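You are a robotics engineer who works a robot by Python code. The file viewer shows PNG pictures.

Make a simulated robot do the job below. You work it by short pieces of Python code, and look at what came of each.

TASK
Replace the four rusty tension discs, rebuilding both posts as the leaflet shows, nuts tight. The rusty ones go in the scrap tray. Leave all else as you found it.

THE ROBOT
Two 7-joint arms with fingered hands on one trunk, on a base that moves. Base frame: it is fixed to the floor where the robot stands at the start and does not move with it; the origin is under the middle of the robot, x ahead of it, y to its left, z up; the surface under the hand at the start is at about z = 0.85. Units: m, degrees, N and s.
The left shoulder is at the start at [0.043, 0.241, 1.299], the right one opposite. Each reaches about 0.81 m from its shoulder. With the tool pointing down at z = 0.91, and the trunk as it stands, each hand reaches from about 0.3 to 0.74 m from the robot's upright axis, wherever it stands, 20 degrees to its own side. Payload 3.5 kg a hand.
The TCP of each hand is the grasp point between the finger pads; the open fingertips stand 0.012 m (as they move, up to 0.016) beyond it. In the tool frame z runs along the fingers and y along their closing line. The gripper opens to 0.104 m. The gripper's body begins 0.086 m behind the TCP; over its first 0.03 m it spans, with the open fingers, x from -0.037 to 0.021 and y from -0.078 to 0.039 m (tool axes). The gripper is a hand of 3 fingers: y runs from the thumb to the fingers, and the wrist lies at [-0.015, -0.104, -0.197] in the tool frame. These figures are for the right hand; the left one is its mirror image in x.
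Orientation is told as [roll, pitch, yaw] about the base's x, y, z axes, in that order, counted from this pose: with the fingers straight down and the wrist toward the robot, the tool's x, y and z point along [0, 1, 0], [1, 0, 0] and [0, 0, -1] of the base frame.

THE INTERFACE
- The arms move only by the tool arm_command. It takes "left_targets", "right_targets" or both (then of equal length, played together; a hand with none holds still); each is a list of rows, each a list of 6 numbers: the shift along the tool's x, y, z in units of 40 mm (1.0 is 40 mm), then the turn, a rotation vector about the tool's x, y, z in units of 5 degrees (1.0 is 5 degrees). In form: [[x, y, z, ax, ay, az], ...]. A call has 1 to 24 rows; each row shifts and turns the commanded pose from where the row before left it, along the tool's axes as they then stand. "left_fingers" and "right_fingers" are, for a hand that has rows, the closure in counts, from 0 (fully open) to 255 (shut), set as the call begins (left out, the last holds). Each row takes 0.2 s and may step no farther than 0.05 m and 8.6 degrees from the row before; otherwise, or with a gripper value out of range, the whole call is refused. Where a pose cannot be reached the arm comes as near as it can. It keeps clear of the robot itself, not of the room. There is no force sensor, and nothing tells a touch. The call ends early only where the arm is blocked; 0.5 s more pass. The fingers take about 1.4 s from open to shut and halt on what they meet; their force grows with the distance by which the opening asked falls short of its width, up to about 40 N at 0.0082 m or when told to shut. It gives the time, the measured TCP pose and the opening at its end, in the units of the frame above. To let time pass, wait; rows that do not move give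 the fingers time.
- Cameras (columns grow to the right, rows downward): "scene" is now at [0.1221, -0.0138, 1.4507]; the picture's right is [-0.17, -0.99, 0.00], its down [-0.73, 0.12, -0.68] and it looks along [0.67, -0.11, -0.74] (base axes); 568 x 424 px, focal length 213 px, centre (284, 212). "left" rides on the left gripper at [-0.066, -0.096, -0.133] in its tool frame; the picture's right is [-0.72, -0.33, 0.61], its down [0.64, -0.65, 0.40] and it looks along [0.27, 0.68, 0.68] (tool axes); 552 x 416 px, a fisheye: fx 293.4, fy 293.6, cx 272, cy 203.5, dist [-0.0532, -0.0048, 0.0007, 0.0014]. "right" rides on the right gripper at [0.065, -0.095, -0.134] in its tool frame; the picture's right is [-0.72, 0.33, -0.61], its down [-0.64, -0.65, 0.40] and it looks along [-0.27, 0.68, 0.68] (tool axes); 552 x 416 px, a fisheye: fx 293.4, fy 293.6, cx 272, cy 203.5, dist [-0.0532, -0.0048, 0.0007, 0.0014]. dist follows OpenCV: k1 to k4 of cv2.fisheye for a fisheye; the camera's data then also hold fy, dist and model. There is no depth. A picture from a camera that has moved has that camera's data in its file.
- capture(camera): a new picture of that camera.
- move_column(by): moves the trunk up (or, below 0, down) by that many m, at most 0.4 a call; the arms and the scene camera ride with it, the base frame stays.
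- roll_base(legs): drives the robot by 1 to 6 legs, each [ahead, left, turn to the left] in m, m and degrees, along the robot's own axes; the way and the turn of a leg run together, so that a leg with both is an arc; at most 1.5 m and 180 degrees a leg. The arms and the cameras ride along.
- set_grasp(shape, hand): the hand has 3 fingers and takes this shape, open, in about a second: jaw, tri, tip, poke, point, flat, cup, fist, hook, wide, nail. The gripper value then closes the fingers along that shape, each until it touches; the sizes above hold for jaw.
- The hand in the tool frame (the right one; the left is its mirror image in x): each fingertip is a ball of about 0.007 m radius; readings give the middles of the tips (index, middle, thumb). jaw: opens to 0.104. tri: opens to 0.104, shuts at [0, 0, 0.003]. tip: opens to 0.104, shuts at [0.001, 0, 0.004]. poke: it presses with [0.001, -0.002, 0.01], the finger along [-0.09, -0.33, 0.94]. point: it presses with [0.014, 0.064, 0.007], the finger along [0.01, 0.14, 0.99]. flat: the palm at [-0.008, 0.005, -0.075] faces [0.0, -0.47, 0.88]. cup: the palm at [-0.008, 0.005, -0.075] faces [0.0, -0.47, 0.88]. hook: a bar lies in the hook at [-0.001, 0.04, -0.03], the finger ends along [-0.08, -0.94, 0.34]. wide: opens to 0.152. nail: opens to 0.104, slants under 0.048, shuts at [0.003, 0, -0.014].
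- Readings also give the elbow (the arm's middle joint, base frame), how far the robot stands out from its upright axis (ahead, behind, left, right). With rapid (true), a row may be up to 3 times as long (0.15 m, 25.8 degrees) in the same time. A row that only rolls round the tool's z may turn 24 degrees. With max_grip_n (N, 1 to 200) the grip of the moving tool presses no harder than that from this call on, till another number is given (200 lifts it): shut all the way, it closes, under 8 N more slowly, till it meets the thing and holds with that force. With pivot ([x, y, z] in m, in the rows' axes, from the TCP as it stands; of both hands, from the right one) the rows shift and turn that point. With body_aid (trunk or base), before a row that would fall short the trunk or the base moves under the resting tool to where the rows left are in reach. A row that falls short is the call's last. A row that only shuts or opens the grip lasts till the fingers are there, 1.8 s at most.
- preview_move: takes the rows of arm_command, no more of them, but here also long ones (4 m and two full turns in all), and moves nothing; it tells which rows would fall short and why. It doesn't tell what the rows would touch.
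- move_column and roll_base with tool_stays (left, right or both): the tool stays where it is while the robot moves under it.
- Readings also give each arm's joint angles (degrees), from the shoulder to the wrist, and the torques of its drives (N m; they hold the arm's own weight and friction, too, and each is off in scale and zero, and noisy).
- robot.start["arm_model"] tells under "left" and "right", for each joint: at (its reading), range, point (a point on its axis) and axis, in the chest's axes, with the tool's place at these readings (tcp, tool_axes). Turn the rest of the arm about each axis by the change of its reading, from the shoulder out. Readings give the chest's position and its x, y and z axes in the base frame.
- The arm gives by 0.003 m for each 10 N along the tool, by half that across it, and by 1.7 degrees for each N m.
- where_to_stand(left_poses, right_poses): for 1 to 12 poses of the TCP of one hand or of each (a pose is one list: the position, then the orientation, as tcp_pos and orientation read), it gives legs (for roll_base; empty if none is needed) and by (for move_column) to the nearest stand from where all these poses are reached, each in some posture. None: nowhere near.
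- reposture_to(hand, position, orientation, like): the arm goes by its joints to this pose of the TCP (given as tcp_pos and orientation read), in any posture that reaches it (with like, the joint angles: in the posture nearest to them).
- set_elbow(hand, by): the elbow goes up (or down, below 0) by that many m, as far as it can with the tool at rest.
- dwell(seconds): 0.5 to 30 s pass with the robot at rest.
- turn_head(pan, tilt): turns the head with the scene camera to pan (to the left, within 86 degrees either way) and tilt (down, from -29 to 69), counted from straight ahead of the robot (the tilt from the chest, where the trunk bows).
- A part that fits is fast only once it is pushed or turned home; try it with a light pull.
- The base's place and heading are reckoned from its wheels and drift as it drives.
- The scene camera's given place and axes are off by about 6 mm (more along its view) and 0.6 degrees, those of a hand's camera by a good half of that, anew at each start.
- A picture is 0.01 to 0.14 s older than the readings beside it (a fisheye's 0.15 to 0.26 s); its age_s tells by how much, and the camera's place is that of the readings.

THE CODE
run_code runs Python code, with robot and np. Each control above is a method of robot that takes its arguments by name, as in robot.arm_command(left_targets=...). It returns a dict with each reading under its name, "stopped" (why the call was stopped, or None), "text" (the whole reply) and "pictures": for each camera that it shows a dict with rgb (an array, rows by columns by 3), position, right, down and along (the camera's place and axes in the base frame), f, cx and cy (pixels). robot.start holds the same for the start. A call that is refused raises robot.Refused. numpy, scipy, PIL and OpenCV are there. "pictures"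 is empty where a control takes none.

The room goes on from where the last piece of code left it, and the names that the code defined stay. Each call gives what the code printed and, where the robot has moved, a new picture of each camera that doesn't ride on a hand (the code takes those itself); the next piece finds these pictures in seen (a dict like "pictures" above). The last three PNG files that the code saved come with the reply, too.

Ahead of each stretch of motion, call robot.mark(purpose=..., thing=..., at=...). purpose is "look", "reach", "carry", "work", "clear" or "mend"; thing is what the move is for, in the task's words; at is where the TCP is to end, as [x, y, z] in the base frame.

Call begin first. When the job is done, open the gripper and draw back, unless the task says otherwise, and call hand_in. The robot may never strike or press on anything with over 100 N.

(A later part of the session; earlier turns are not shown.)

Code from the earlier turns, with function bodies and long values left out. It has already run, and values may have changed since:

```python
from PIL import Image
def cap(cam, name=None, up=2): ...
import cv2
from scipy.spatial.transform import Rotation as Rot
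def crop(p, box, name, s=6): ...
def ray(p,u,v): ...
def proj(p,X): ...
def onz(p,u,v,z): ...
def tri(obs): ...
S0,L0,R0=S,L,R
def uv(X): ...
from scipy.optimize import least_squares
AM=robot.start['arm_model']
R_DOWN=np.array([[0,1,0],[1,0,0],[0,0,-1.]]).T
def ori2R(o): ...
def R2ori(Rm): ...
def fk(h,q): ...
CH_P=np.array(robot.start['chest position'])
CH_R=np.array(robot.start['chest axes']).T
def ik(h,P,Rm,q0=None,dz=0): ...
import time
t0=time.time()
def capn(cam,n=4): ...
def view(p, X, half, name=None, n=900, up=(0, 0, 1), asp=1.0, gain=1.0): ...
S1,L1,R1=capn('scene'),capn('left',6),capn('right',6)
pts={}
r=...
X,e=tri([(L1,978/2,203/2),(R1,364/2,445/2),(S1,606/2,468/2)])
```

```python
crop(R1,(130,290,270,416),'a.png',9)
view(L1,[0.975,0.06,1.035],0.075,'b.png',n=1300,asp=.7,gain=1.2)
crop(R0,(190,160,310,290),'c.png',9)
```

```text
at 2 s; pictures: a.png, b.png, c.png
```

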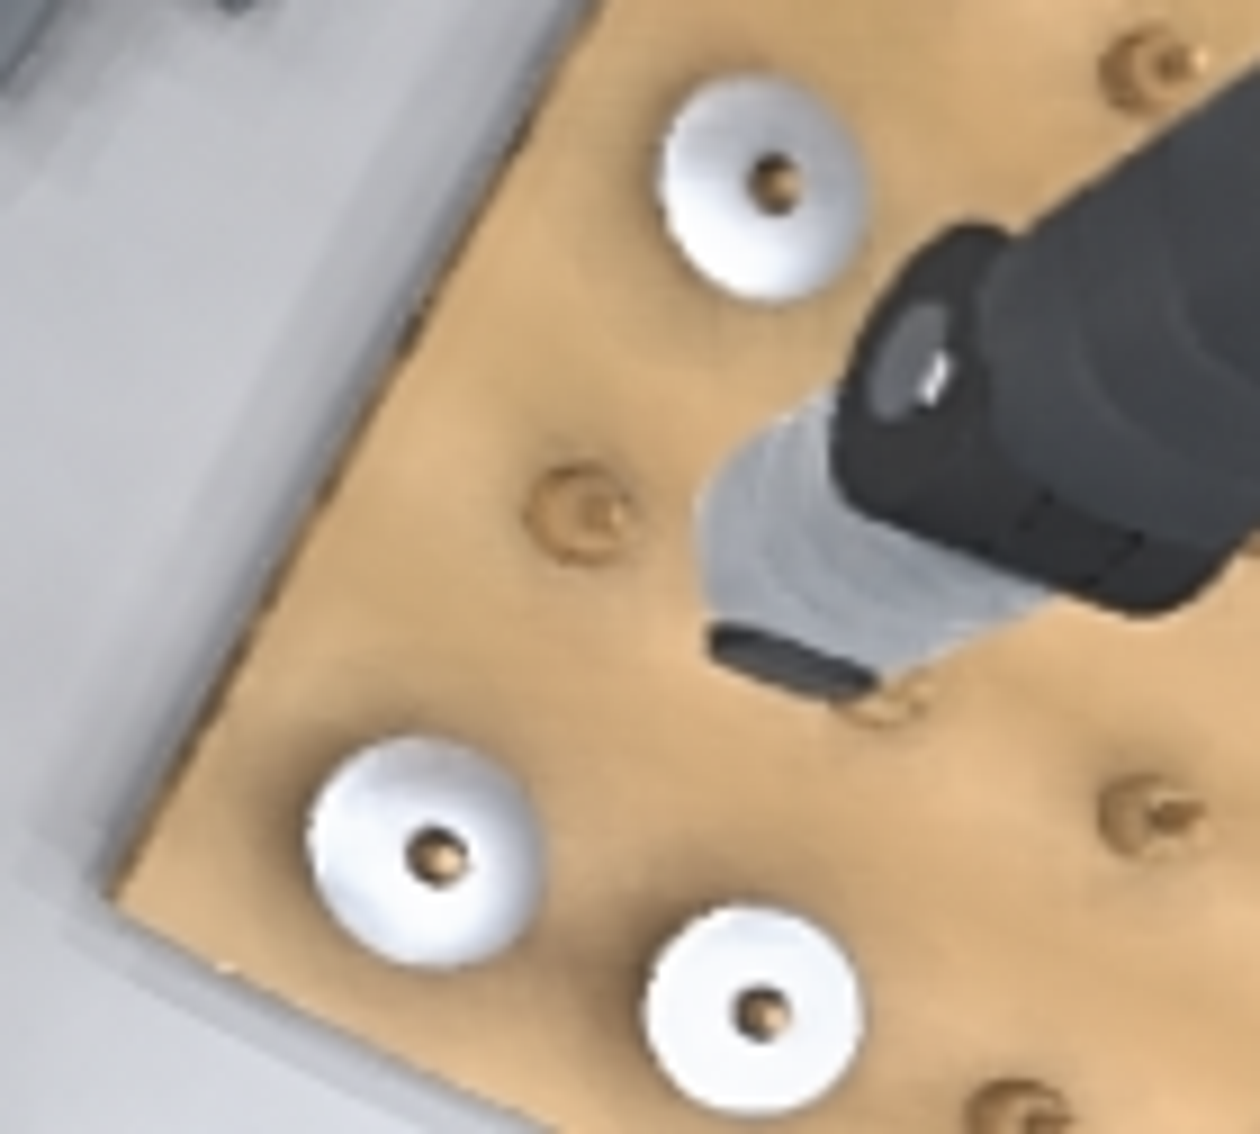

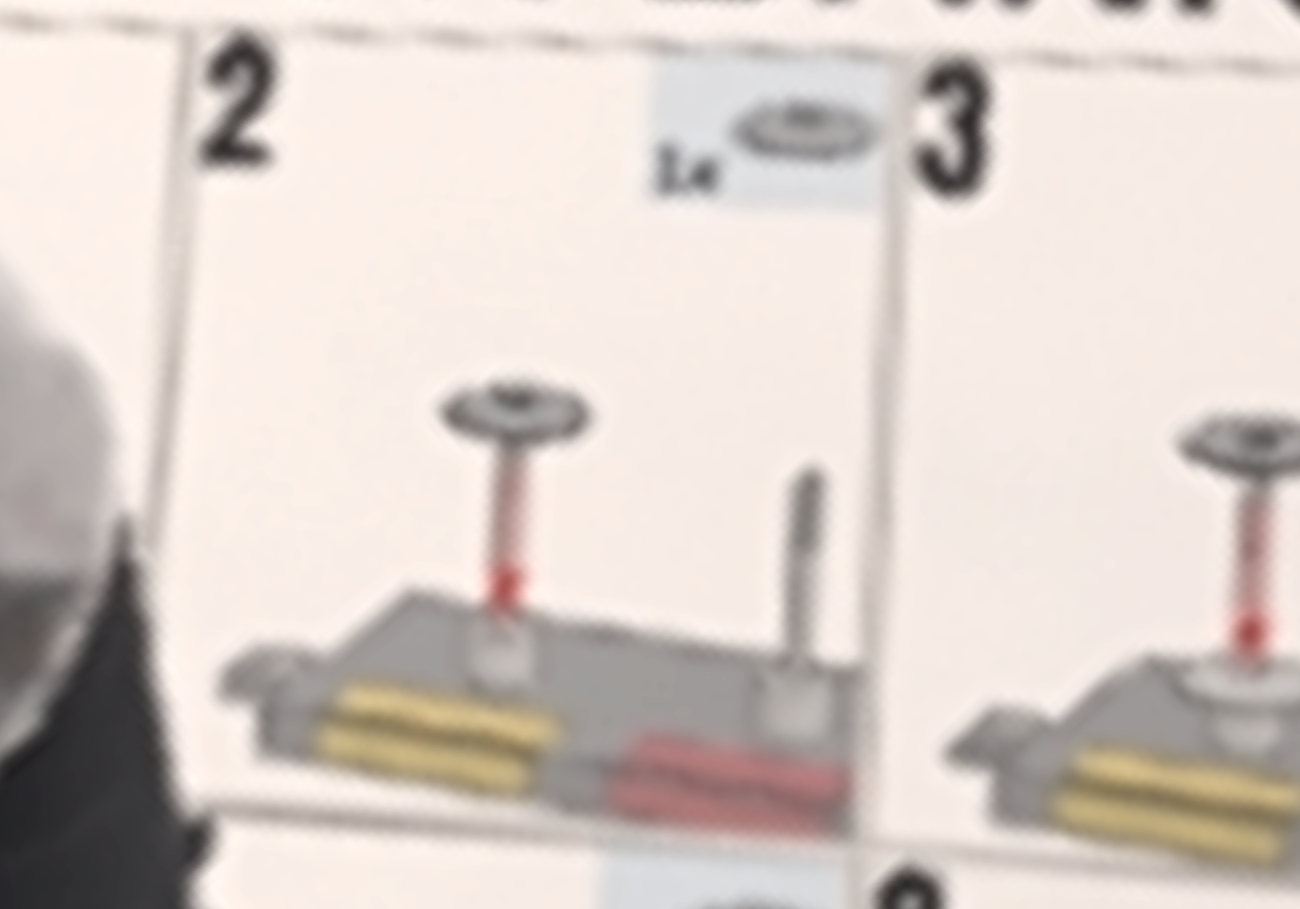

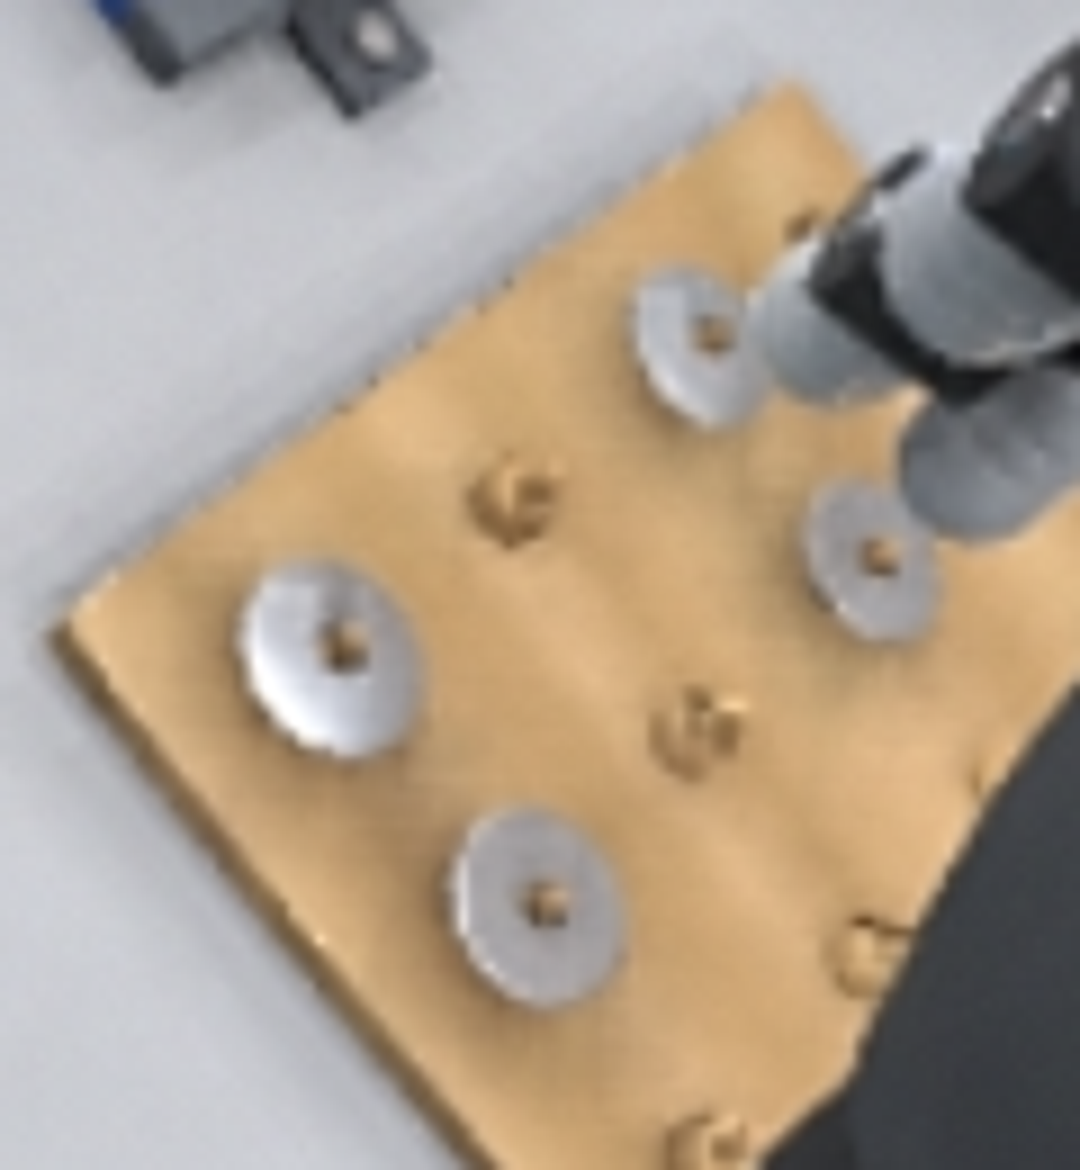

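```python
A0=-16.0
U=np.array([np.cos(np.radians(A0)),np.sin(np.radians(A0)),0]);V=np.array([-U[1],U[0],0]);Z=np.array([0,0,1.])
rd=R1['rd']
CMD={h:[np.array(rd[h+'_tcp_pos'],float),ori2R([0,0,-15.7])] for h in('left','right')}
LOG=[]
def RY(yaw,pitch=0,roll=0): # yaw relative to table
    return ori2R([roll,pitch,yaw+A0])
def plan(h,wps,step=0.03,dang=6.5,n=None,blend=0.02,ease=True):
    # wps: list of (P,R or None); returns list of poses along a rounded polyline
    P0,R0_=CMD[h]; Ps=[P0.copy()];Rs=[R0_.copy()]
    for P,Rm in wps:
        Ps.append(np.array(P,float));Rs.append(Rs[-1] if Rm is None else Rm)
    cost=[max(np.linalg.norm(Ps[i+1]-Ps[i])/step,np.degrees(Rot.from_matrix(Rs[i].T@Rs[i+1]).magnitude())/dang,1e-6) for i in range(len(Ps)-1)]
    cs=np.r_[0,np.cumsum(cost)]
    def lin(s):
        i=min(np.searchsorted(cs,s,side='right')-1,len(cost)-1);f=(s-cs[i])/cost[i]
        return Ps[i]+f*(Ps[i+1]-Ps[i]),Rs[i]@Rot.from_rotvec(f*Rot.from_matrix(Rs[i].T@Rs[i+1]).as_rotvec()).as_matrix()
    def at(s):
        P,Rm=lin(s)
        for i in range(1,len(Ps)-1):
            l0=np.linalg.norm(Ps[i]-Ps[i-1]);l1=np.linalg.norm(Ps[i+1]-Ps[i])
            if min(l0,l1)<1e-4: continue
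            b=min(blend,l0/2,l1/2); s0=cs[i]-cost[i-1]*b/l0; s1=cs[i]+cost[i]*b/l1
            if s0<s<s1:
                f=(s-s0)/(s1-s0);P=(1-f)**2*lin(s0)[0]+2*f*(1-f)*Ps[i]+f*f*lin(s1)[0]
        return P,Rm
    if n is None: n=int(np.ceil(cs[-1]))+(2 if ease and cs[-1]>1.5 else 0)
    n=max(n,1)
    w=np.ones(n)
    if ease and n>=4: w[0]=w[-1]=0.35; w[1]=w[-2]=0.8
    ss=np.cumsum(w)/w.sum()*cs[-1]
    return [at(min(s,cs[-1])) for s in ss]
def torows(h,poses):
    P,Rm=CMD[h];rows=[]
    for P2,R2 in poses:
        rows.append([float(x) for x in np.r_[Rm.T@(P2-P)/0.04,np.degrees(Rot.from_matrix(Rm.T@R2).as_rotvec())/5]]);P,Rm=P2,R2
    return rows
def rep(r,hs=('right',),full=False):
    for h in hs:
        dp=(np.array(r[h+'_tcp_pos'])-CMD[h][0])*1000
        dr=np.degrees(Rot.from_matrix(ori2R(r[h+'_orientation'])@CMD[h][1].T).as_rotvec())
        print(h,'t',r['t'],'tcp',r[h+'_tcp_pos'],'err mm',dp.round(1),'deg',dr.round(1),'gap',r[h+'_finger_gap'],'stopped',r['stopped'])
        if full: print('  tips',r[h+'_fingertips'],'\n  q',r[h+'_joint angles'],'tq',r[h+'_joint torques'],'chest',r['chest position'])
def run(right=None,left=None,rf=None,lf=None,quiet=False,full=True,**kw):
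    d={k:list(v) for k,v in(('right',right),('left',left)) if v is not None}
    N=max(len(v) for v in d.values())
    for v in d.values():
        while len(v)<N: v.append(v[-1])
    for i in range(0,N,24):
        args=dict(kw)
        for h,v in d.items(): args[h+'_targets']=torows(h,v[i:i+24])
        if rf is not None: args['right_fingers']=int(rf)
        if lf is not None: args['left_fingers']=int(lf)
        r=robot.arm_command(**args)
        for h,v in d.items(): CMD[h]=[v[i:i+24][-1][0].copy(),v[i:i+24][-1][1].copy()]
        LOG.append(({h:[CMD[h][0].copy(),CMD[h][1].copy()] for h in CMD},{k:v for k,v in r.items() if k!='pictures'}))
        if r['stopped']:
            print('STOPPED',r['text']); break
    if not quiet: rep(r,list(d),full)
    return r
def prev(right=None,left=None):
    d={k:list(v) for k,v in(('right',right),('left',left)) if v is not None}
    N=max(len(v) for v in d.values())
    for v in d.values():
        while len(v)<N: v.append(v[-1])
    print(robot.preview_move(**{h+'_targets':torows(h,v) for h,v in d.items()})['text'])
def hold(h,n=1): return [(CMD[h][0].copy(),CMD[h][1].copy())]*n
VIEWS={}
def shot(name,cam='right',n=3):
    time.sleep(0.3)
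    p=capn(cam,n);p['cam']=cam;p['cmd']=[CMD[cam][0].copy(),CMD[cam][1].copy()] if cam in CMD else None
    VIEWS[name]=p; return p
for nm,p,c in(('R1',R1,'right'),('L1',L1,'left'),('S1',S1,'scene')):
    p['cam']=c;p['cmd']=[CMD[c][0].copy(),CMD[c][1].copy()] if c in CMD else None;VIEWS[nm]=p
Y=pts['y'];G=pts['g']
pl=plan('left',[(Y+0.21*V-0.06*U+0.03*Z,RY(-35))],n=12)
pr=plan('right',[(G+0.01*U-0.03*V+0.075*Z,RY(10))],n=12)
prev(right=pr,left=pl)
print(pl[-1][0],pr[-1][0])
# predicted camera views
def campose(h,P,Rm):
    p=VIEWS['R1' if h=='right' else 'L1'];P0,R0_=p['cmd'];q=dict(p)
    q['position']=P+Rm@R0_.T@(p['position']-P0)
    for k in('right','down','along'): q[k]=Rm@R0_.T@p[k]
    return q
for h,pp in(('left',pl),('right',pr)):
    q=campose(h,*pp[-1]);print(h,q['position'],proj(q,[Y,G,Y-.04*Z,[0.975,0.06,1.035],[.96,0,1.035]]))
```

```text
Traceback (most recent call last):
  File "code8", line 5, in <module>
    CMD={h:[np.array(rd[h+'_tcp_pos'],float),ori2R([0,0,-15.7])] for h in('left','right')}
                     ~~^^^^^^^^^^^^^^
KeyError: 'left_tcp_pos'
at 2 s; pictures: none, as the robot has not moved
```

```python
print(R1['rd'])
CMD={'left':[np.array([0.7578,0.1421,1.0492]),ori2R([0,0,-15.7])],'right':[np.array([0.6585,-0.1732,1.0588]),ori2R([0,0,-15.7])]}
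LOG=[]
def RY(yaw,pitch=0,roll=0): # yaw relative to table
    return ori2R([roll,pitch,yaw+A0])
def plan(h,wps,step=0.03,dang=6.5,n=None,blend=0.02,ease=True):
    P0,R0_=CMD[h]; Ps=[P0.copy()];Rs=[R0_.copy()]
    for P,Rm in wps:
        Ps.append(np.array(P,float));Rs.append(Rs[-1] if Rm is None else Rm)
    cost=[max(np.linalg.norm(Ps[i+1]-Ps[i])/step,np.degrees(Rot.from_matrix(Rs[i].T@Rs[i+1]).magnitude())/dang,1e-6) for i in range(len(Ps)-1)]
    cs=np.r_[0,np.cumsum(cost)]
    def lin(s):
        i=min(np.searchsorted(cs,s,side='right')-1,len(cost)-1);f=(s-cs[i])/cost[i]
        return Ps[i]+f*(Ps[i+1]-Ps[i]),Rs[i]@Rot.from_rotvec(f*Rot.from_matrix(Rs[i].T@Rs[i+1]).as_rotvec()).as_matrix()
    def at(s):
        P,Rm=lin(s)
        for i in range(1,len(Ps)-1):
            l0=np.linalg.norm(Ps[i]-Ps[i-1]);l1=np.linalg.norm(Ps[i+1]-Ps[i])
            if min(l0,l1)<1e-4: continue
            b=min(blend,l0/2,l1/2); s0=cs[i]-cost[i-1]*b/l0; s1=cs[i]+cost[i]*b/l1
            if s0<s<s1:
                f=(s-s0)/(s1-s0);P=(1-f)**2*lin(s0)[0]+2*f*(1-f)*Ps[i]+f*f*lin(s1)[0]
        return P,Rm
    if n is None: n=int(np.ceil(cs[-1]))+(2 if ease and cs[-1]>1.5 else 0)
    n=max(n,1)
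    w=np.ones(n)
    if ease and n>=4: w[0]=w[-1]=0.35; w[1]=w[-2]=0.8
    ss=np.cumsum(w)/w.sum()*cs[-1]
    return [at(min(s,cs[-1])) for s in ss]
def torows(h,poses):
    P,Rm=CMD[h];rows=[]
    for P2,R2 in poses:
        rows.append([float(x) for x in np.r_[Rm.T@(P2-P)/0.04,np.degrees(Rot.from_matrix(Rm.T@R2).as_rotvec())/5]]);P,Rm=P2,R2
    return rows
def rep(r,hs=('right',),full=False):
    for h in hs:
        dp=(np.array(r[h+'_tcp_pos'])-CMD[h][0])*1000
        dr=np.degrees(Rot.from_matrix(ori2R(r[h+'_orientation'])@CMD[h][1].T).as_rotvec())
        print(h,'t',r['t'],'tcp',r[h+'_tcp_pos'],'err mm',dp.round(1),'deg',dr.round(1),'gap',r[h+'_finger_gap'],'stopped',r['stopped'])
        if full: print('  tips',r[h+'_fingertips'],'\n  q',r[h+'_joint angles'],'tq',r[h+'_joint torques'],'chest',r['chest position'])
def run(right=None,left=None,rf=None,lf=None,quiet=False,full=True,**kw):
    d={k:list(v) for k,v in(('right',right),('left',left)) if v is not None}
    N=max(len(v) for v in d.values())
    for v in d.values():
        while len(v)<N: v.append(v[-1])
    for i in range(0,N,24):
        args=dict(kw)
        for h,v in d.items(): args[h+'_targets']=torows(h,v[i:i+24])
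        if rf is not None: args['right_fingers']=int(rf)
        if lf is not None: args['left_fingers']=int(lf)
        r=robot.arm_command(**args)
        for h,v in d.items(): CMD[h]=[v[i:i+24][-1][0].copy(),v[i:i+24][-1][1].copy()]
        LOG.append(({h:[CMD[h][0].copy(),CMD[h][1].copy()] for h in CMD},{k:v for k,v in r.items() if k!='pictures'}))
        if r['stopped']:
            print('STOPPED',r['text']); break
    if not quiet: rep(r,list(d),full)
    return r
def prev(right=None,left=None):
    d={k:list(v) for k,v in(('right',right),('left',left)) if v is not None}
    N=max(len(v) for v in d.values())
    for v in d.values():
        while len(v)<N: v.append(v[-1])
    print(robot.preview_move(**{h+'_targets':torows(h,v) for h,v in d.items()})['text'])
def hold(h,n=1): return [(CMD[h][0].copy(),CMD[h][1].copy())]*n
VIEWS={}
def shot(name,cam='right',n=3):
    p=capn(cam,n);p['cam']=cam;p['cmd']=[CMD[cam][0].copy(),CMD[cam][1].copy()] if cam in CMD else None
    VIEWS[name]=p; return p
for nm,p,c in(('R1',R1,'right'),('L1',L1,'left'),('S1',S1,'scene')):
    p['cam']=c;p['cmd']=[CMD[c][0].copy(),CMD[c][1].copy()] if c in CMD else None;VIEWS[nm]=p
Y=pts['y'];G=pts['g']
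pl=plan('left',[(Y+0.21*V-0.06*U+0.03*Z,RY(-35))],n=12)
pr=plan('right',[(G+0.01*U-0.03*V+0.075*Z,RY(10))],n=12)
prev(right=pr,left=pl)
print(pl[-1][0],pr[-1][0])
def campose(h,P,Rm):
    p=VIEWS['R1' if h=='right' else 'L1'];P0,R0_=p['cmd'];q=dict(p)
    q['position']=P+Rm@R0_.T@(p['position']-P0)
    for k in('right','down','along'): q[k]=Rm@R0_.T@p[k]
    return q
for h,pp in(('left',pl),('right',pr)):
    q=campose(h,*pp[-1]);print(h,q['position'],proj(q,[Y,G,Y-.04*Z,[0.975,0.06,1.035],[.96,0,1.035]]))
```

```text
{'stopped': None, 'taken': ''}
every row is in reach
left fingertips at the last pose, as now bent (base frame): [[0.787, 0.261, 0.963], [0.801, 0.271, 0.962], [0.718, 0.355, 0.964]]
right fingertips at the last pose, as now bent (base frame): [[0.779, -0.071, 1.005], [0.778, -0.088, 1.004], [0.662, -0.065, 1.006]]
[0.7553 0.3099 0.966 ] [ 0.7214 -0.0701  1.007 ]
left [0.6466 0.3416 1.098 ] [[335.1814  56.7848]
 [362.4334  -0.6089]
 [352.5422  81.5364]
 [162.0931  61.3044]
 [184.0366  32.7799]]
right [0.6333 0.0055 1.1422] [[ 75.5987 138.3495]
 [176.3168 264.8407]
 [ 72.2117 163.4437]
 [253.984    4.0399]
 [289.8822  36.8583]]
at 2 s; pictures: scene
```

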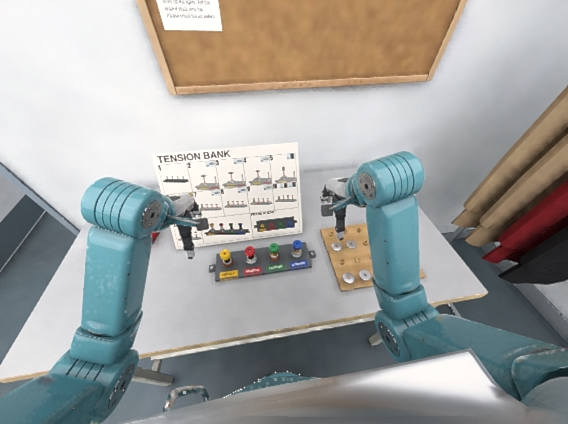

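```python
pl=plan('left',[(Y+0.20*V-0.05*U+0.04*Z,RY(-50))],n=10)
pr=plan('right',[(G+0.01*U-0.02*V+0.08*Z,RY(12))],n=10)
robot.mark(purpose="reach",thing="yellow nut",at=pr[-1][0].tolist())
r=run(right=pr,left=pl,rf=110,lf=110)
R2=shot('R2');L2=shot('L2','left',5);S2=shot('S2','scene')
def sv(p,name,s=2): Image.fromarray(p['rgb']).resize((p['rgb'].shape[1]*s,p['rgb'].shape[0]*s),Image.BICUBIC).save(name)
sv(R2,'a.png');sv(L2,'b.png')
view(R2,[0.965,0.02,1.035],0.10,'c.png',n=1300,asp=.7);
```

```text
right t 4.9 tcp [0.7238, -0.062, 1.0125] err mm [-0.4 -1.5  0.5] deg [ 0.1  0.2 -0.1] gap 0.057 stopped None
  tips [[0.0063, 0.0361, 0.0031], [-0.011, 0.0359, 0.0038], [0.0003, -0.0375, 0.0022]] 
  q [37.0, 12.5, -41.1, 113.8, 12.7, -98.3, 35.6] tq [10.16, -1.33, 1.6, 4.47, -0.12, 0.28, 0.07] chest [0.314, 0.117, 1.3004]
left t 4.9 tcp [0.7608, 0.2972, 0.9758] err mm [-1.4 -0.4 -0.2] deg [-0.3 -0.   0.1] gap 0.0581 stopped None
  tips [[-0.0056, 0.0359, 0.0039], [0.0114, 0.0362, 0.0043], [-0.0002, -0.0375, 0.0036]] 
  q [9.4, 36.8, 4.3, 114.9, 63.2, -86.8, -32.5] tq [6.9, 6.53, 3.28, 4.1, 0.22, 0.3, 0.04] chest [0.314, 0.117, 1.3004]
at 5 s; pictures: scene, a.png, b.png, c.png
```

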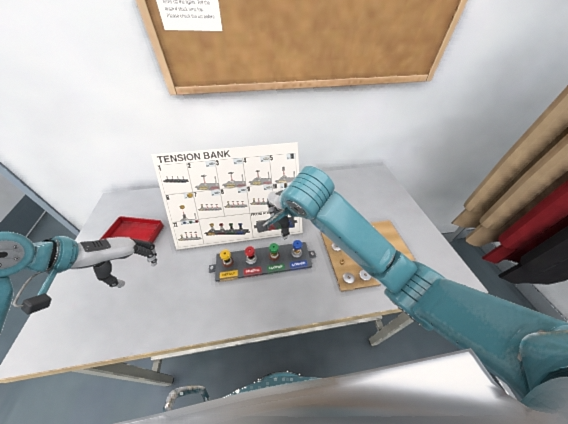

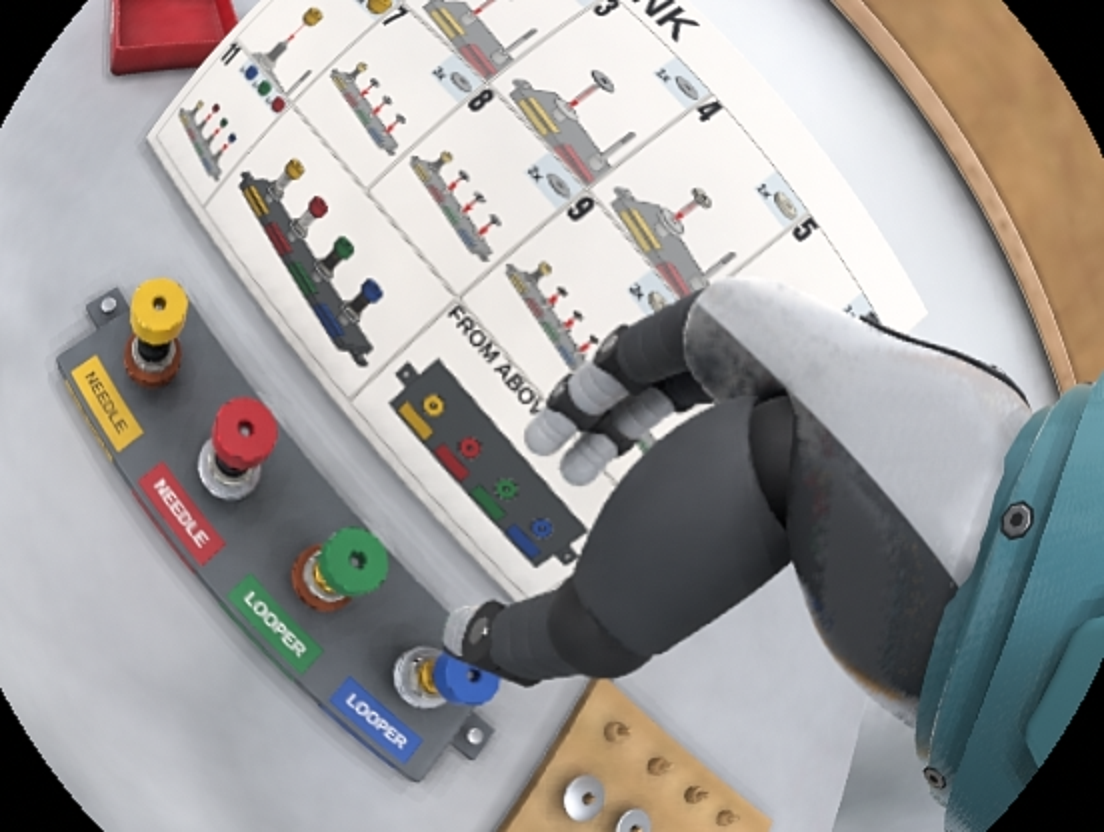

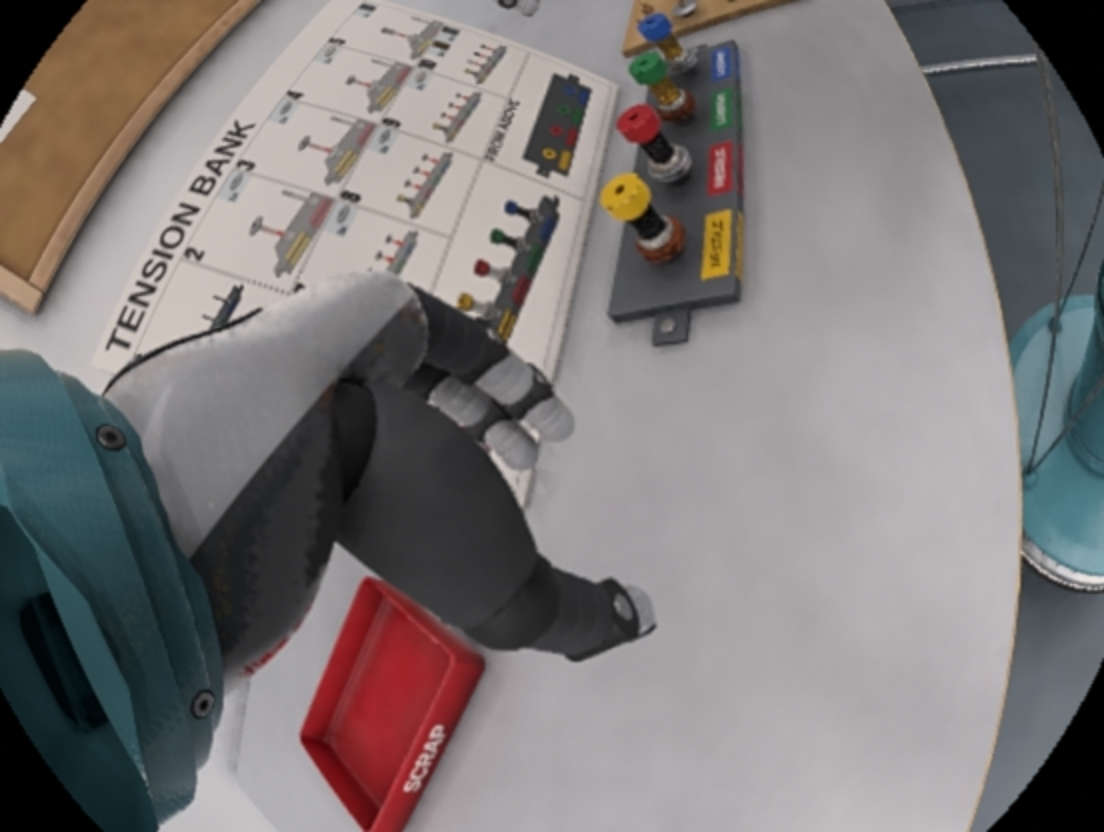

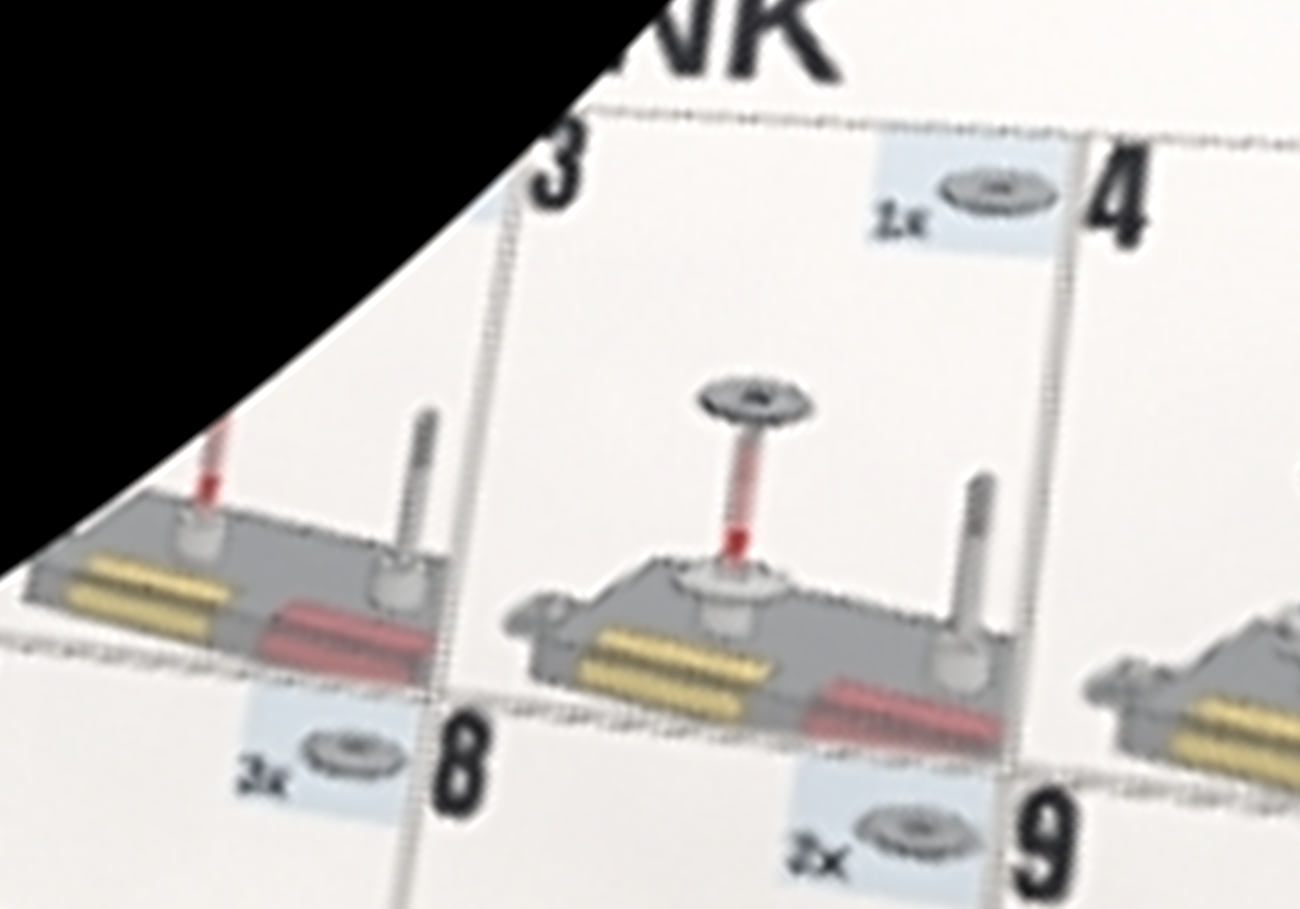

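```python
OBS={}  # (view,landmark)->(u,v,sigma)
def man(vw,d,sig=0.7):
    for k,(u,v) in d.items(): OBS[(vw,k)]=(u/2-.25,v/2-.25,sig)
man('R1',dict(y=(34,215),r=(91,287),g=(169,373),b=(267,464),sr=(311,555),sl=(8,241),lbr=(364,445),ltr=(689,103)))
man('R2',dict(y=(159,303),r=(245,430),g=(358,560),b=(475,676),sl=(109,305),sr=(474,736),lbl=(146,140)))
man('L1',dict(y=(783,499),r=(889,406),g=(978,316),b=(1044,237),sl=(743,582),sr=(1073,259),lbr=(978,203),ltl=(238,287)))
man('L2',dict(y=(620,189),r=(632,118),g=(643,64),b=(652,24),sl=(668,326),ltl=(93,358),lbr=(618,85)))
man('S1',dict(y=(449,507),r=(499,499),g=(547,493),b=(596,487),sl=(423,536),sr=(625,508),ltl=(303,308),ltr=(596,285),lbr=(606,468),lbl=(352,499)))
# nominal mounts in tool frame, from start pictures
MOUNT={}
for h,p in(('right',R0),('left',L0)):
    P0=np.array(robot.start[h+'_tcp_pos']);Rm=ori2R(robot.start[h+'_orientation'])
    C=np.stack([p['right'],p['down'],p['along']],1);u_,_,v_=np.linalg.svd(C);C=u_@v_
    MOUNT[h]=(Rm.T@(p['position']-P0),Rm.T@C);print(h,MOUNT[h][0])
def camof(name,cal,dv=np.zeros(6)):
    p=VIEWS[name];q=dict(p);c=p['cam']
    if c=='scene':
        C=np.stack([S1['right'],S1['down'],S1['along']],1)@Rot.from_rotvec(cal[c][3:]).as_matrix();pos=S1['position']+cal[c][:3]
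    else:
        P,Rm=p['cmd'];P=P+dv[:3];Rm=Rot.from_rotvec(dv[3:]).as_matrix()@Rm
        pos=P+Rm@(MOUNT[c][0]+cal[c][:3]);C=Rm@MOUNT[c][1]@Rot.from_rotvec(cal[c][3:]).as_matrix()
    q['position']=pos;q['right'],q['down'],q['along']=C.T;return q
CAL={c:np.zeros(6) for c in('right','left','scene')};DV={};LM={}
from scipy.sparse import lil_matrix
def BA(verbose=True,sp=0.0007,sr=0.25):
    vs=sorted({k[0] for k in OBS});cnt={}
    for v,l in OBS: cnt[l]=cnt.get(l,0)+1
    ls=sorted([l for l in cnt if cnt[l]>=2],key=str)
    for l in ls:
        if l not in LM: LM[l]=tri([(camof(v,CAL,DV.get(v,np.zeros(6))),*OBS[(v,l)][:2]) for v in vs if (v,l) in OBS])[0]
    cs=['right','left','scene'];li={l:i for i,l in enumerate(ls)}
    per={v:(np.array([li[l] for l in ls if (v,l) in OBS],int),np.array([OBS[(v,l)] for l in ls if (v,l) in OBS]).reshape(-1,3)) for v in vs}
    x0=np.r_[np.concatenate([CAL[c] for c in cs]),np.concatenate([DV.get(v,np.zeros(6)) for v in vs]),np.concatenate([LM[l] for l in ls])]
    n0=18+6*len(vs)
    sg=np.r_[[.004]*3,[.007]*3,[.004]*3,[.007]*3,[.008]*3,[.012]*3,np.tile([sp]*3+[np.radians(sr)]*3,len(vs))]
    def f(x):
        cal={c:x[6*i:6*i+6] for i,c in enumerate(cs)};X=x[n0:].reshape(-1,3);out=[x[:n0]/sg]
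        for i,v in enumerate(vs):
            idx,o=per[v]
            e=((proj(camof(v,cal,x[18+6*i:24+6*i]),X[idx])-o[:,:2])/o[:,2:3])
            nn=np.sum(e**2,1,keepdims=True)/4+1e-12
            out.append((e*np.sqrt(np.log1p(nn)/nn)).ravel())
        return np.concatenate(out) 
    def jac(x):
        f0=f(x);J=np.zeros((len(f0),len(x)));h=1e-7
        for j in range(18):
            xx=x.copy();xx[j]+=h;J[:,j]=(f(xx)-f0)/h
        ro=n0+np.r_[0,np.cumsum([2*len(per[v][0]) for v in vs])]
        for k in range(6):
            xx=x.copy();xx[18+k:n0:6]+=h;d=(f(xx)-f0)/h
            for i in range(len(vs)):
                j=18+6*i+k;J[j,j]=d[j];J[ro[i]:ro[i+1],j]=d[ro[i]:ro[i+1]]
        lid=np.concatenate([np.repeat(per[v][0],2) for v in vs])
        for k in range(3):
            xx=x.copy();xx[n0+k::3]+=h;d=(f(xx)-f0)/h
            J[np.arange(n0,len(f0)),n0+3*lid+k]=d[n0:]
        return f0,J
    x=x0
    for it in range(25):
        f0,J=jac(x);H=J.T@J;dx=-np.linalg.solve(H+np.eye(len(x))*10,J.T@f0);st=1
        while st>1e-3 and np.sum(f(x+st*dx)**2)>np.sum(f0**2): st/=2
        x=x+st*dx
        if np.abs(st*dx).max()<2e-6:break
    for i,c in enumerate(cs): CAL[c]=x[6*i:6*i+6]
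    for i,v in enumerate(vs): DV[v]=x[18+6*i:24+6*i]
    for l in ls: LM[l]=x[n0+3*li[l]:n0+3*li[l]+3]
    if verbose:
        sd=np.sqrt(np.diag(np.linalg.inv(H+np.eye(len(x)))))
        for i,c in enumerate(cs): print(c,'mm',(CAL[c][:3]*1e3).round(1),'deg',np.degrees(CAL[c][3:]).round(2),'sd',(sd[6*i:6*i+3]*1e3).round(1),np.degrees(sd[6*i+3:6*i+6]).round(2))
        for v in vs:
            idx,o=per[v];e=np.linalg.norm(proj(C(v),x[n0:].reshape(-1,3)[idx])-o[:,:2],axis=1)
            print(v,len(idx),'med px %.2f'%np.median(e),'dv',(DV[v][:3]*1e3).round(1),np.degrees(DV[v][3:]).round(2))
def C(v): return camof(v,CAL,DV.get(v,np.zeros(6)))
BA()
for l in LM: print(l,LM[l])
```

```text
right [ 0.0657 -0.0954 -0.134 ]
left [-0.0668 -0.0953 -0.1335]
right mm [-1.8  2.3  2. ] deg [ 0.14 -0.07  0.22] sd [2.3 2.3 2.9] [0.32 0.31 0.26]
left mm [ 4.1 -2.5 -3.7] deg [-0.08 -0.1   0.02] sd [2.  2.3 2.9] [0.28 0.29 0.27]
scene mm [-4.9  0.8 -6.9] deg [-0.31  0.05 -0.43] sd [4.5 5.2 4.8] [0.44 0.43 0.31]
L1 8 med px 0.19 dv [-0.1  0.1 -0.1] [0.02 0.14 0.01]
L2 7 med px 0.30 dv [ 0.1 -0.   0.2] [-0.12 -0.07 -0.02]
R1 8 med px 0.18 dv [-0.  -0.   0.3] [ 0.1  -0.03  0.11]
R2 7 med px 0.28 dv [ 0.1 -0.  -0.3] [-0.   -0.04 -0.12]
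S1 10 med px 0.33 dv [0. 0. 0.] [0. 0. 0.]
b [ 0.7001 -0.1077  0.9229]
g [ 0.7193 -0.0402  0.9227]
lbl [0.8848 0.2342 0.8515]
lbr [ 0.7719 -0.1685  0.8546]
ltl [1.0247 0.1918 1.1131]
ltr [ 0.9072 -0.2034  1.1153]
r [0.7381 0.0272 0.9231]
sl [0.7719 0.144  0.8548]
sr [ 0.6861 -0.1564  0.8563]
y [0.7567 0.0942 0.9242]
at 5 s; pictures: none, as the robot has not moved
```

```python
from scipy.ndimage import map_coordinates, gaussian_filter
PATCH={} # landmark -> (refview, e1,e2,n, spacing)
def gray(v):
    p=VIEWS[v]
    if 'g' not in p: p['g']=p['rgb'].astype(np.float32)@np.array([.3,.45,.25],np.float32)
    return p['g']
def samp(v,c,X,e1,e2,sp,N):
    a=np.arange(-N,N+1)*sp;gx,gy=np.meshgrid(a,a)
    w=proj(c,X+gx[...,None]*e1+gy[...,None]*e2).astype(np.float32)
    ok=(w[...,0].min()>1)&(w[...,0].max()<VIEWS[v]['rgb'].shape[1]-2)&(w[...,1].min()>1)&(w[...,1].max()<VIEWS[v]['rgb'].shape[0]-2)
    return cv2.remap(gray(v),w[...,0],w[...,1],cv2.INTER_CUBIC,borderMode=cv2.BORDER_REPLICATE),ok
def track(v,l,c=None,M=7,thr=0.88):
    rv,e1,e2,n,sp,N=PATCH[l];cr=C(rv);c=c or C(v)
    d=ray(cr,*OBS[(rv,l)][:2]);X=cr['position']+d*((LM[l]-cr['position'])@n)/(d@n)
    dv=c['position']-X;dist=np.linalg.norm(dv);cosn=abs(dv@n)/dist
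    if cosn<0.35 or -dv@c['along']/dist<0.45: return None
    T,ok=samp(rv,cr,X,e1,e2,sp,N);_,ok=samp(v,c,X,e1,e2,sp,N)
    if not ok: return None
    I,_=samp(v,c,X,e1,e2,sp,N+M)
    s=max(dist/c['f']/sp*(0.9 if VIEWS[v]['cam']=='left' else .6),0.8)
    T=cv2.GaussianBlur(T,(0,0),s);I=cv2.GaussianBlur(I,(0,0),0.8)
    m=cv2.matchTemplate(I,T,cv2.TM_CCOEFF_NORMED);_,mx,_,(i,j)=cv2.minMaxLoc(m)
    if mx<thr or i in(0,2*M) or j in(0,2*M): return None
    g=np.array([m[j,i+1]-m[j,i-1],m[j+1,i]-m[j-1,i]])/2
    hxy=(m[j+1,i+1]-m[j+1,i-1]-m[j-1,i+1]+m[j-1,i-1])/4
    H=np.array([[m[j,i+1]+m[j,i-1]-2*m[j,i],hxy],[hxy,m[j+1,i]+m[j-1,i]-2*m[j,i]]])
    if np.linalg.eigvalsh(H).max()>-1e-3: return None
    o=-np.linalg.solve(H,g)
    if np.abs(o).max()>1.2: return None
    return proj(c,X+sp*((i-M+o[0])*e1+(j-M+o[1])*e2))
def addplane(tag,rv,O,e1,e2,w,h,sp,N,maskf=None,nmax=40,mind=0.015):
    c=C(rv);gx,gy=np.meshgrid(np.arange(0,w,sp),np.arange(0,h,sp));P=O+gx[...,None]*e1+gy[...,None]*e2
    q=proj(c,P).astype(np.float32);im=cv2.GaussianBlur(cv2.remap(gray(rv),q[...,0],q[...,1],cv2.INTER_CUBIC),(0,0),1.5)
    mk=((q[...,0]>3)&(q[...,0]<548)&(q[...,1]>3)&(q[...,1]<412))
    if maskf is not None: mk&=maskf(P,q)
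    mk=cv2.erode(mk.astype(np.uint8),np.ones((2*N+1,2*N+1),np.uint8),borderValue=0,borderType=cv2.BORDER_CONSTANT)
    k=cv2.goodFeaturesToTrack(im,nmax,0.02,mind/sp,mask=mk,blockSize=N)
    for i,(x,y) in enumerate(k[:,0].astype(int)):
        l=f'{tag}{i}';LM[l]=P[y,x].copy();OBS[(rv,l)]=(*q[y,x],0.3);PATCH[l]=(rv,e1,e2,np.cross(e1,e2),sp,N)
    return len(k)
def trackall(v,M=7):
    n=0
    for l in PATCH:
        if PATCH[l][0]==v: continue
        OBS.pop((v,l),None)
        w=track(v,l,M=M)
        if w is not None: OBS[(v,l)]=(*w,0.3);n+=1
    return n
e1=LM['ltr']-LM['ltl']+LM['lbr']-LM['lbl'];e1/=np.linalg.norm(e1);e2=LM['lbl']-LM['ltl']+LM['lbr']-LM['ltr'];e2-=e1*(e1@e2);e2/=np.linalg.norm(e2)
LE1,LE2=e1,e2
handR=lambda P,q:~((q[...,0]>255)&(q[...,1]>130))
print(addplane('lf','R2',LM['ltl'],e1,e2,0.415,0.30,0.0007,14,handR,45,0.025))
BV=LM['y']-LM['b'];BV[2]=0;BV/=np.linalg.norm(BV);BU=np.cross(BV,Z)
print('bank yaw',np.degrees(np.arctan2(BU[1],BU[0])))
O=LM['y']+0.04*BV-0.016*BU;O[2]=0.8625
def nopost(P,q):
    ok=np.ones(P.shape[:2],bool)
    for k in 'yrgb':
        for z in(0.875,0.88,0.92):
            w=proj(C('R2'),[*LM[k][:2],z]);ok&=np.linalg.norm(q-w,axis=-1)>19
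    return ok
print(addplane('pl','R2',O,-BV,-BU,0.29,0.042,0.0005,13,nopost,24,0.011))
for it in range(2):
    print([trackall(v) for v in('R1','R2','L1','L2','S1')]);BA(it==1)
for l in LM:
    if not l.startswith('lf'): print(l,LM[l],sum(k[1]==l for k in OBS))
```

```text
40
bank yaw -15.655693197650349
15
[44, 0, 49, 40, 39]
[44, 0, 49, 41, 38]
right mm [-2.3  2.7  2.4] deg [ 0.18 -0.16  0.28] sd [2.  1.8 2.8] [0.26 0.23 0.23]
left mm [ 4.1 -2.6 -3.3] deg [-0.15 -0.14  0.02] sd [1.6 1.6 2.8] [0.23 0.25 0.23]
scene mm [-8.3 -0.6 -3.6] deg [-0.35 -0.13 -0.35] sd [3.8 3.6 3.9] [0.36 0.3  0.22]
L1 57 med px 0.07 dv [-0.2  0.1  0.1] [ 0.07  0.1  -0.  ]
L2 48 med px 0.06 dv [ 0.1 -0.1  0. ] [-0.11 -0.02  0.02]
R1 52 med px 0.05 dv [-0.2  0.2  0.3] [ 0.06 -0.16  0.14]
R2 61 med px 0.07 dv [ 0.3 -0.3 -0.4] [ 0.06  0.1  -0.14]
S1 48 med px 0.22 dv [0. 0. 0.] [0. 0. 0.]
b [ 0.7005 -0.1078  0.9219] 5
g [ 0.7197 -0.0402  0.9219] 5
lbl [0.8884 0.2373 0.8472] 2
lbr [ 0.7727 -0.1683  0.8535] 4
ltl [1.0257 0.1923 1.113 ] 3
ltr [ 0.9084 -0.2038  1.1152] 2
r [0.7385 0.0274 0.9224] 5
sl [0.7722 0.1445 0.8543] 5
sr [ 0.6864 -0.1563  0.8554] 4
y [0.7571 0.0945 0.9235] 5
pl0 [0.713  0.0514 0.8602] 5
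pl1 [ 0.6726 -0.0845  0.8611] 4
pl2 [0.7035 0.0251 0.8606] 4
pl3 [ 0.6919 -0.0176  0.8609] 4
pl4 [ 0.6655 -0.1137  0.8614] 5
pl5 [ 0.6845 -0.0473  0.8614] 5
pl6 [0.7311 0.1183 0.8607] 4
pl7 [ 0.6895 -0.0319  0.8609] 4
pl8 [0.7082 0.0393 0.8615] 4
pl9 [ 0.6702 -0.0989  0.8608] 4
pl10 [0.7221 0.092  0.8607] 3
pl11 [0.7135 0.0823 0.861 ] 5
pl12 [0.7268 0.0784 0.8611] 5
pl13 [0.7268 0.1068 0.8609] 3
pl14 [0.7207 0.1358 0.8526] 3
at 5 s; pictures: none, as the robot has not moved
```

```python
def circ(X,r,n=72,nz=None):
    t=np.linspace(0,2*np.pi,n,endpoint=False);a,b=np.array([1,0,0.]),np.array([0,1,0.])
    if nz is not None:
        nz=nz/np.linalg.norm(nz);a=np.cross(b,nz);a/=np.linalg.norm(a);b=np.cross(nz,a)
    return np.asarray(X,float)+r*(np.cos(t)[:,None]*a+np.sin(t)[:,None]*b)
def vw(v,X,half,n=600,asp=1.0,circs=(),pts=(),gain=1.0,ticks=None,c=None,up=(0,0,1)):
    c=c or C(v);X=np.asarray(X,float);im,_=view(c,X,half,None,n,up,asp,gain);im=im.copy()
    d=X-c['position'];D=np.linalg.norm(d);a=d/D;rt=np.cross(a,up);rt/=np.linalg.norm(rt);dn=np.cross(a,rt);m=im.shape[0]
    def pp(P):
        q=np.atleast_2d(P)-c['position'];s=D/(q@a)*n/(2*half);return np.stack([q@rt*s+n/2,q@dn*s+m/2],-1)
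    for cc in circs:
        for x,y in pp(circ(*cc[:2],n=36,nz=cc[2] if len(cc)>2 else None)): cv2.circle(im,(int(round(x)),int(round(y))),1,(255,0,255),-1)
    for P in pts:
        x,y=pp(P)[0];cv2.drawMarker(im,(int(round(x)),int(round(y))),(0,255,255),cv2.MARKER_CROSS,12,1)
    cv2.putText(im,v,(5,20),0,0.6,(255,0,0),2)
    return im
def mont(ims,name): 
    h=max(i.shape[0] for i in ims);Image.fromarray(np.hstack([np.pad(i,((0,h-i.shape[0]),(0,0),(0,0))) for i in ims])).save(name)
def at(k,z): return np.array([*(LM[k][:2] if isinstance(k,str) else k[:2]),z])
for k,nm in(('y','a.png'),('r','b.png')):
    cs=[(at(k,.923),.014),(at(k,.911),.014),(at(k,.880),.015)]
    mont([vw(v,at(k,.895),0.028,n=450,asp=1.5,circs=cs,gain=1.3 if v[0]=='L' else 1) for v in('R2','R1','L2')],nm)
```

```text
at 5 s; pictures: a.png, b.png
```

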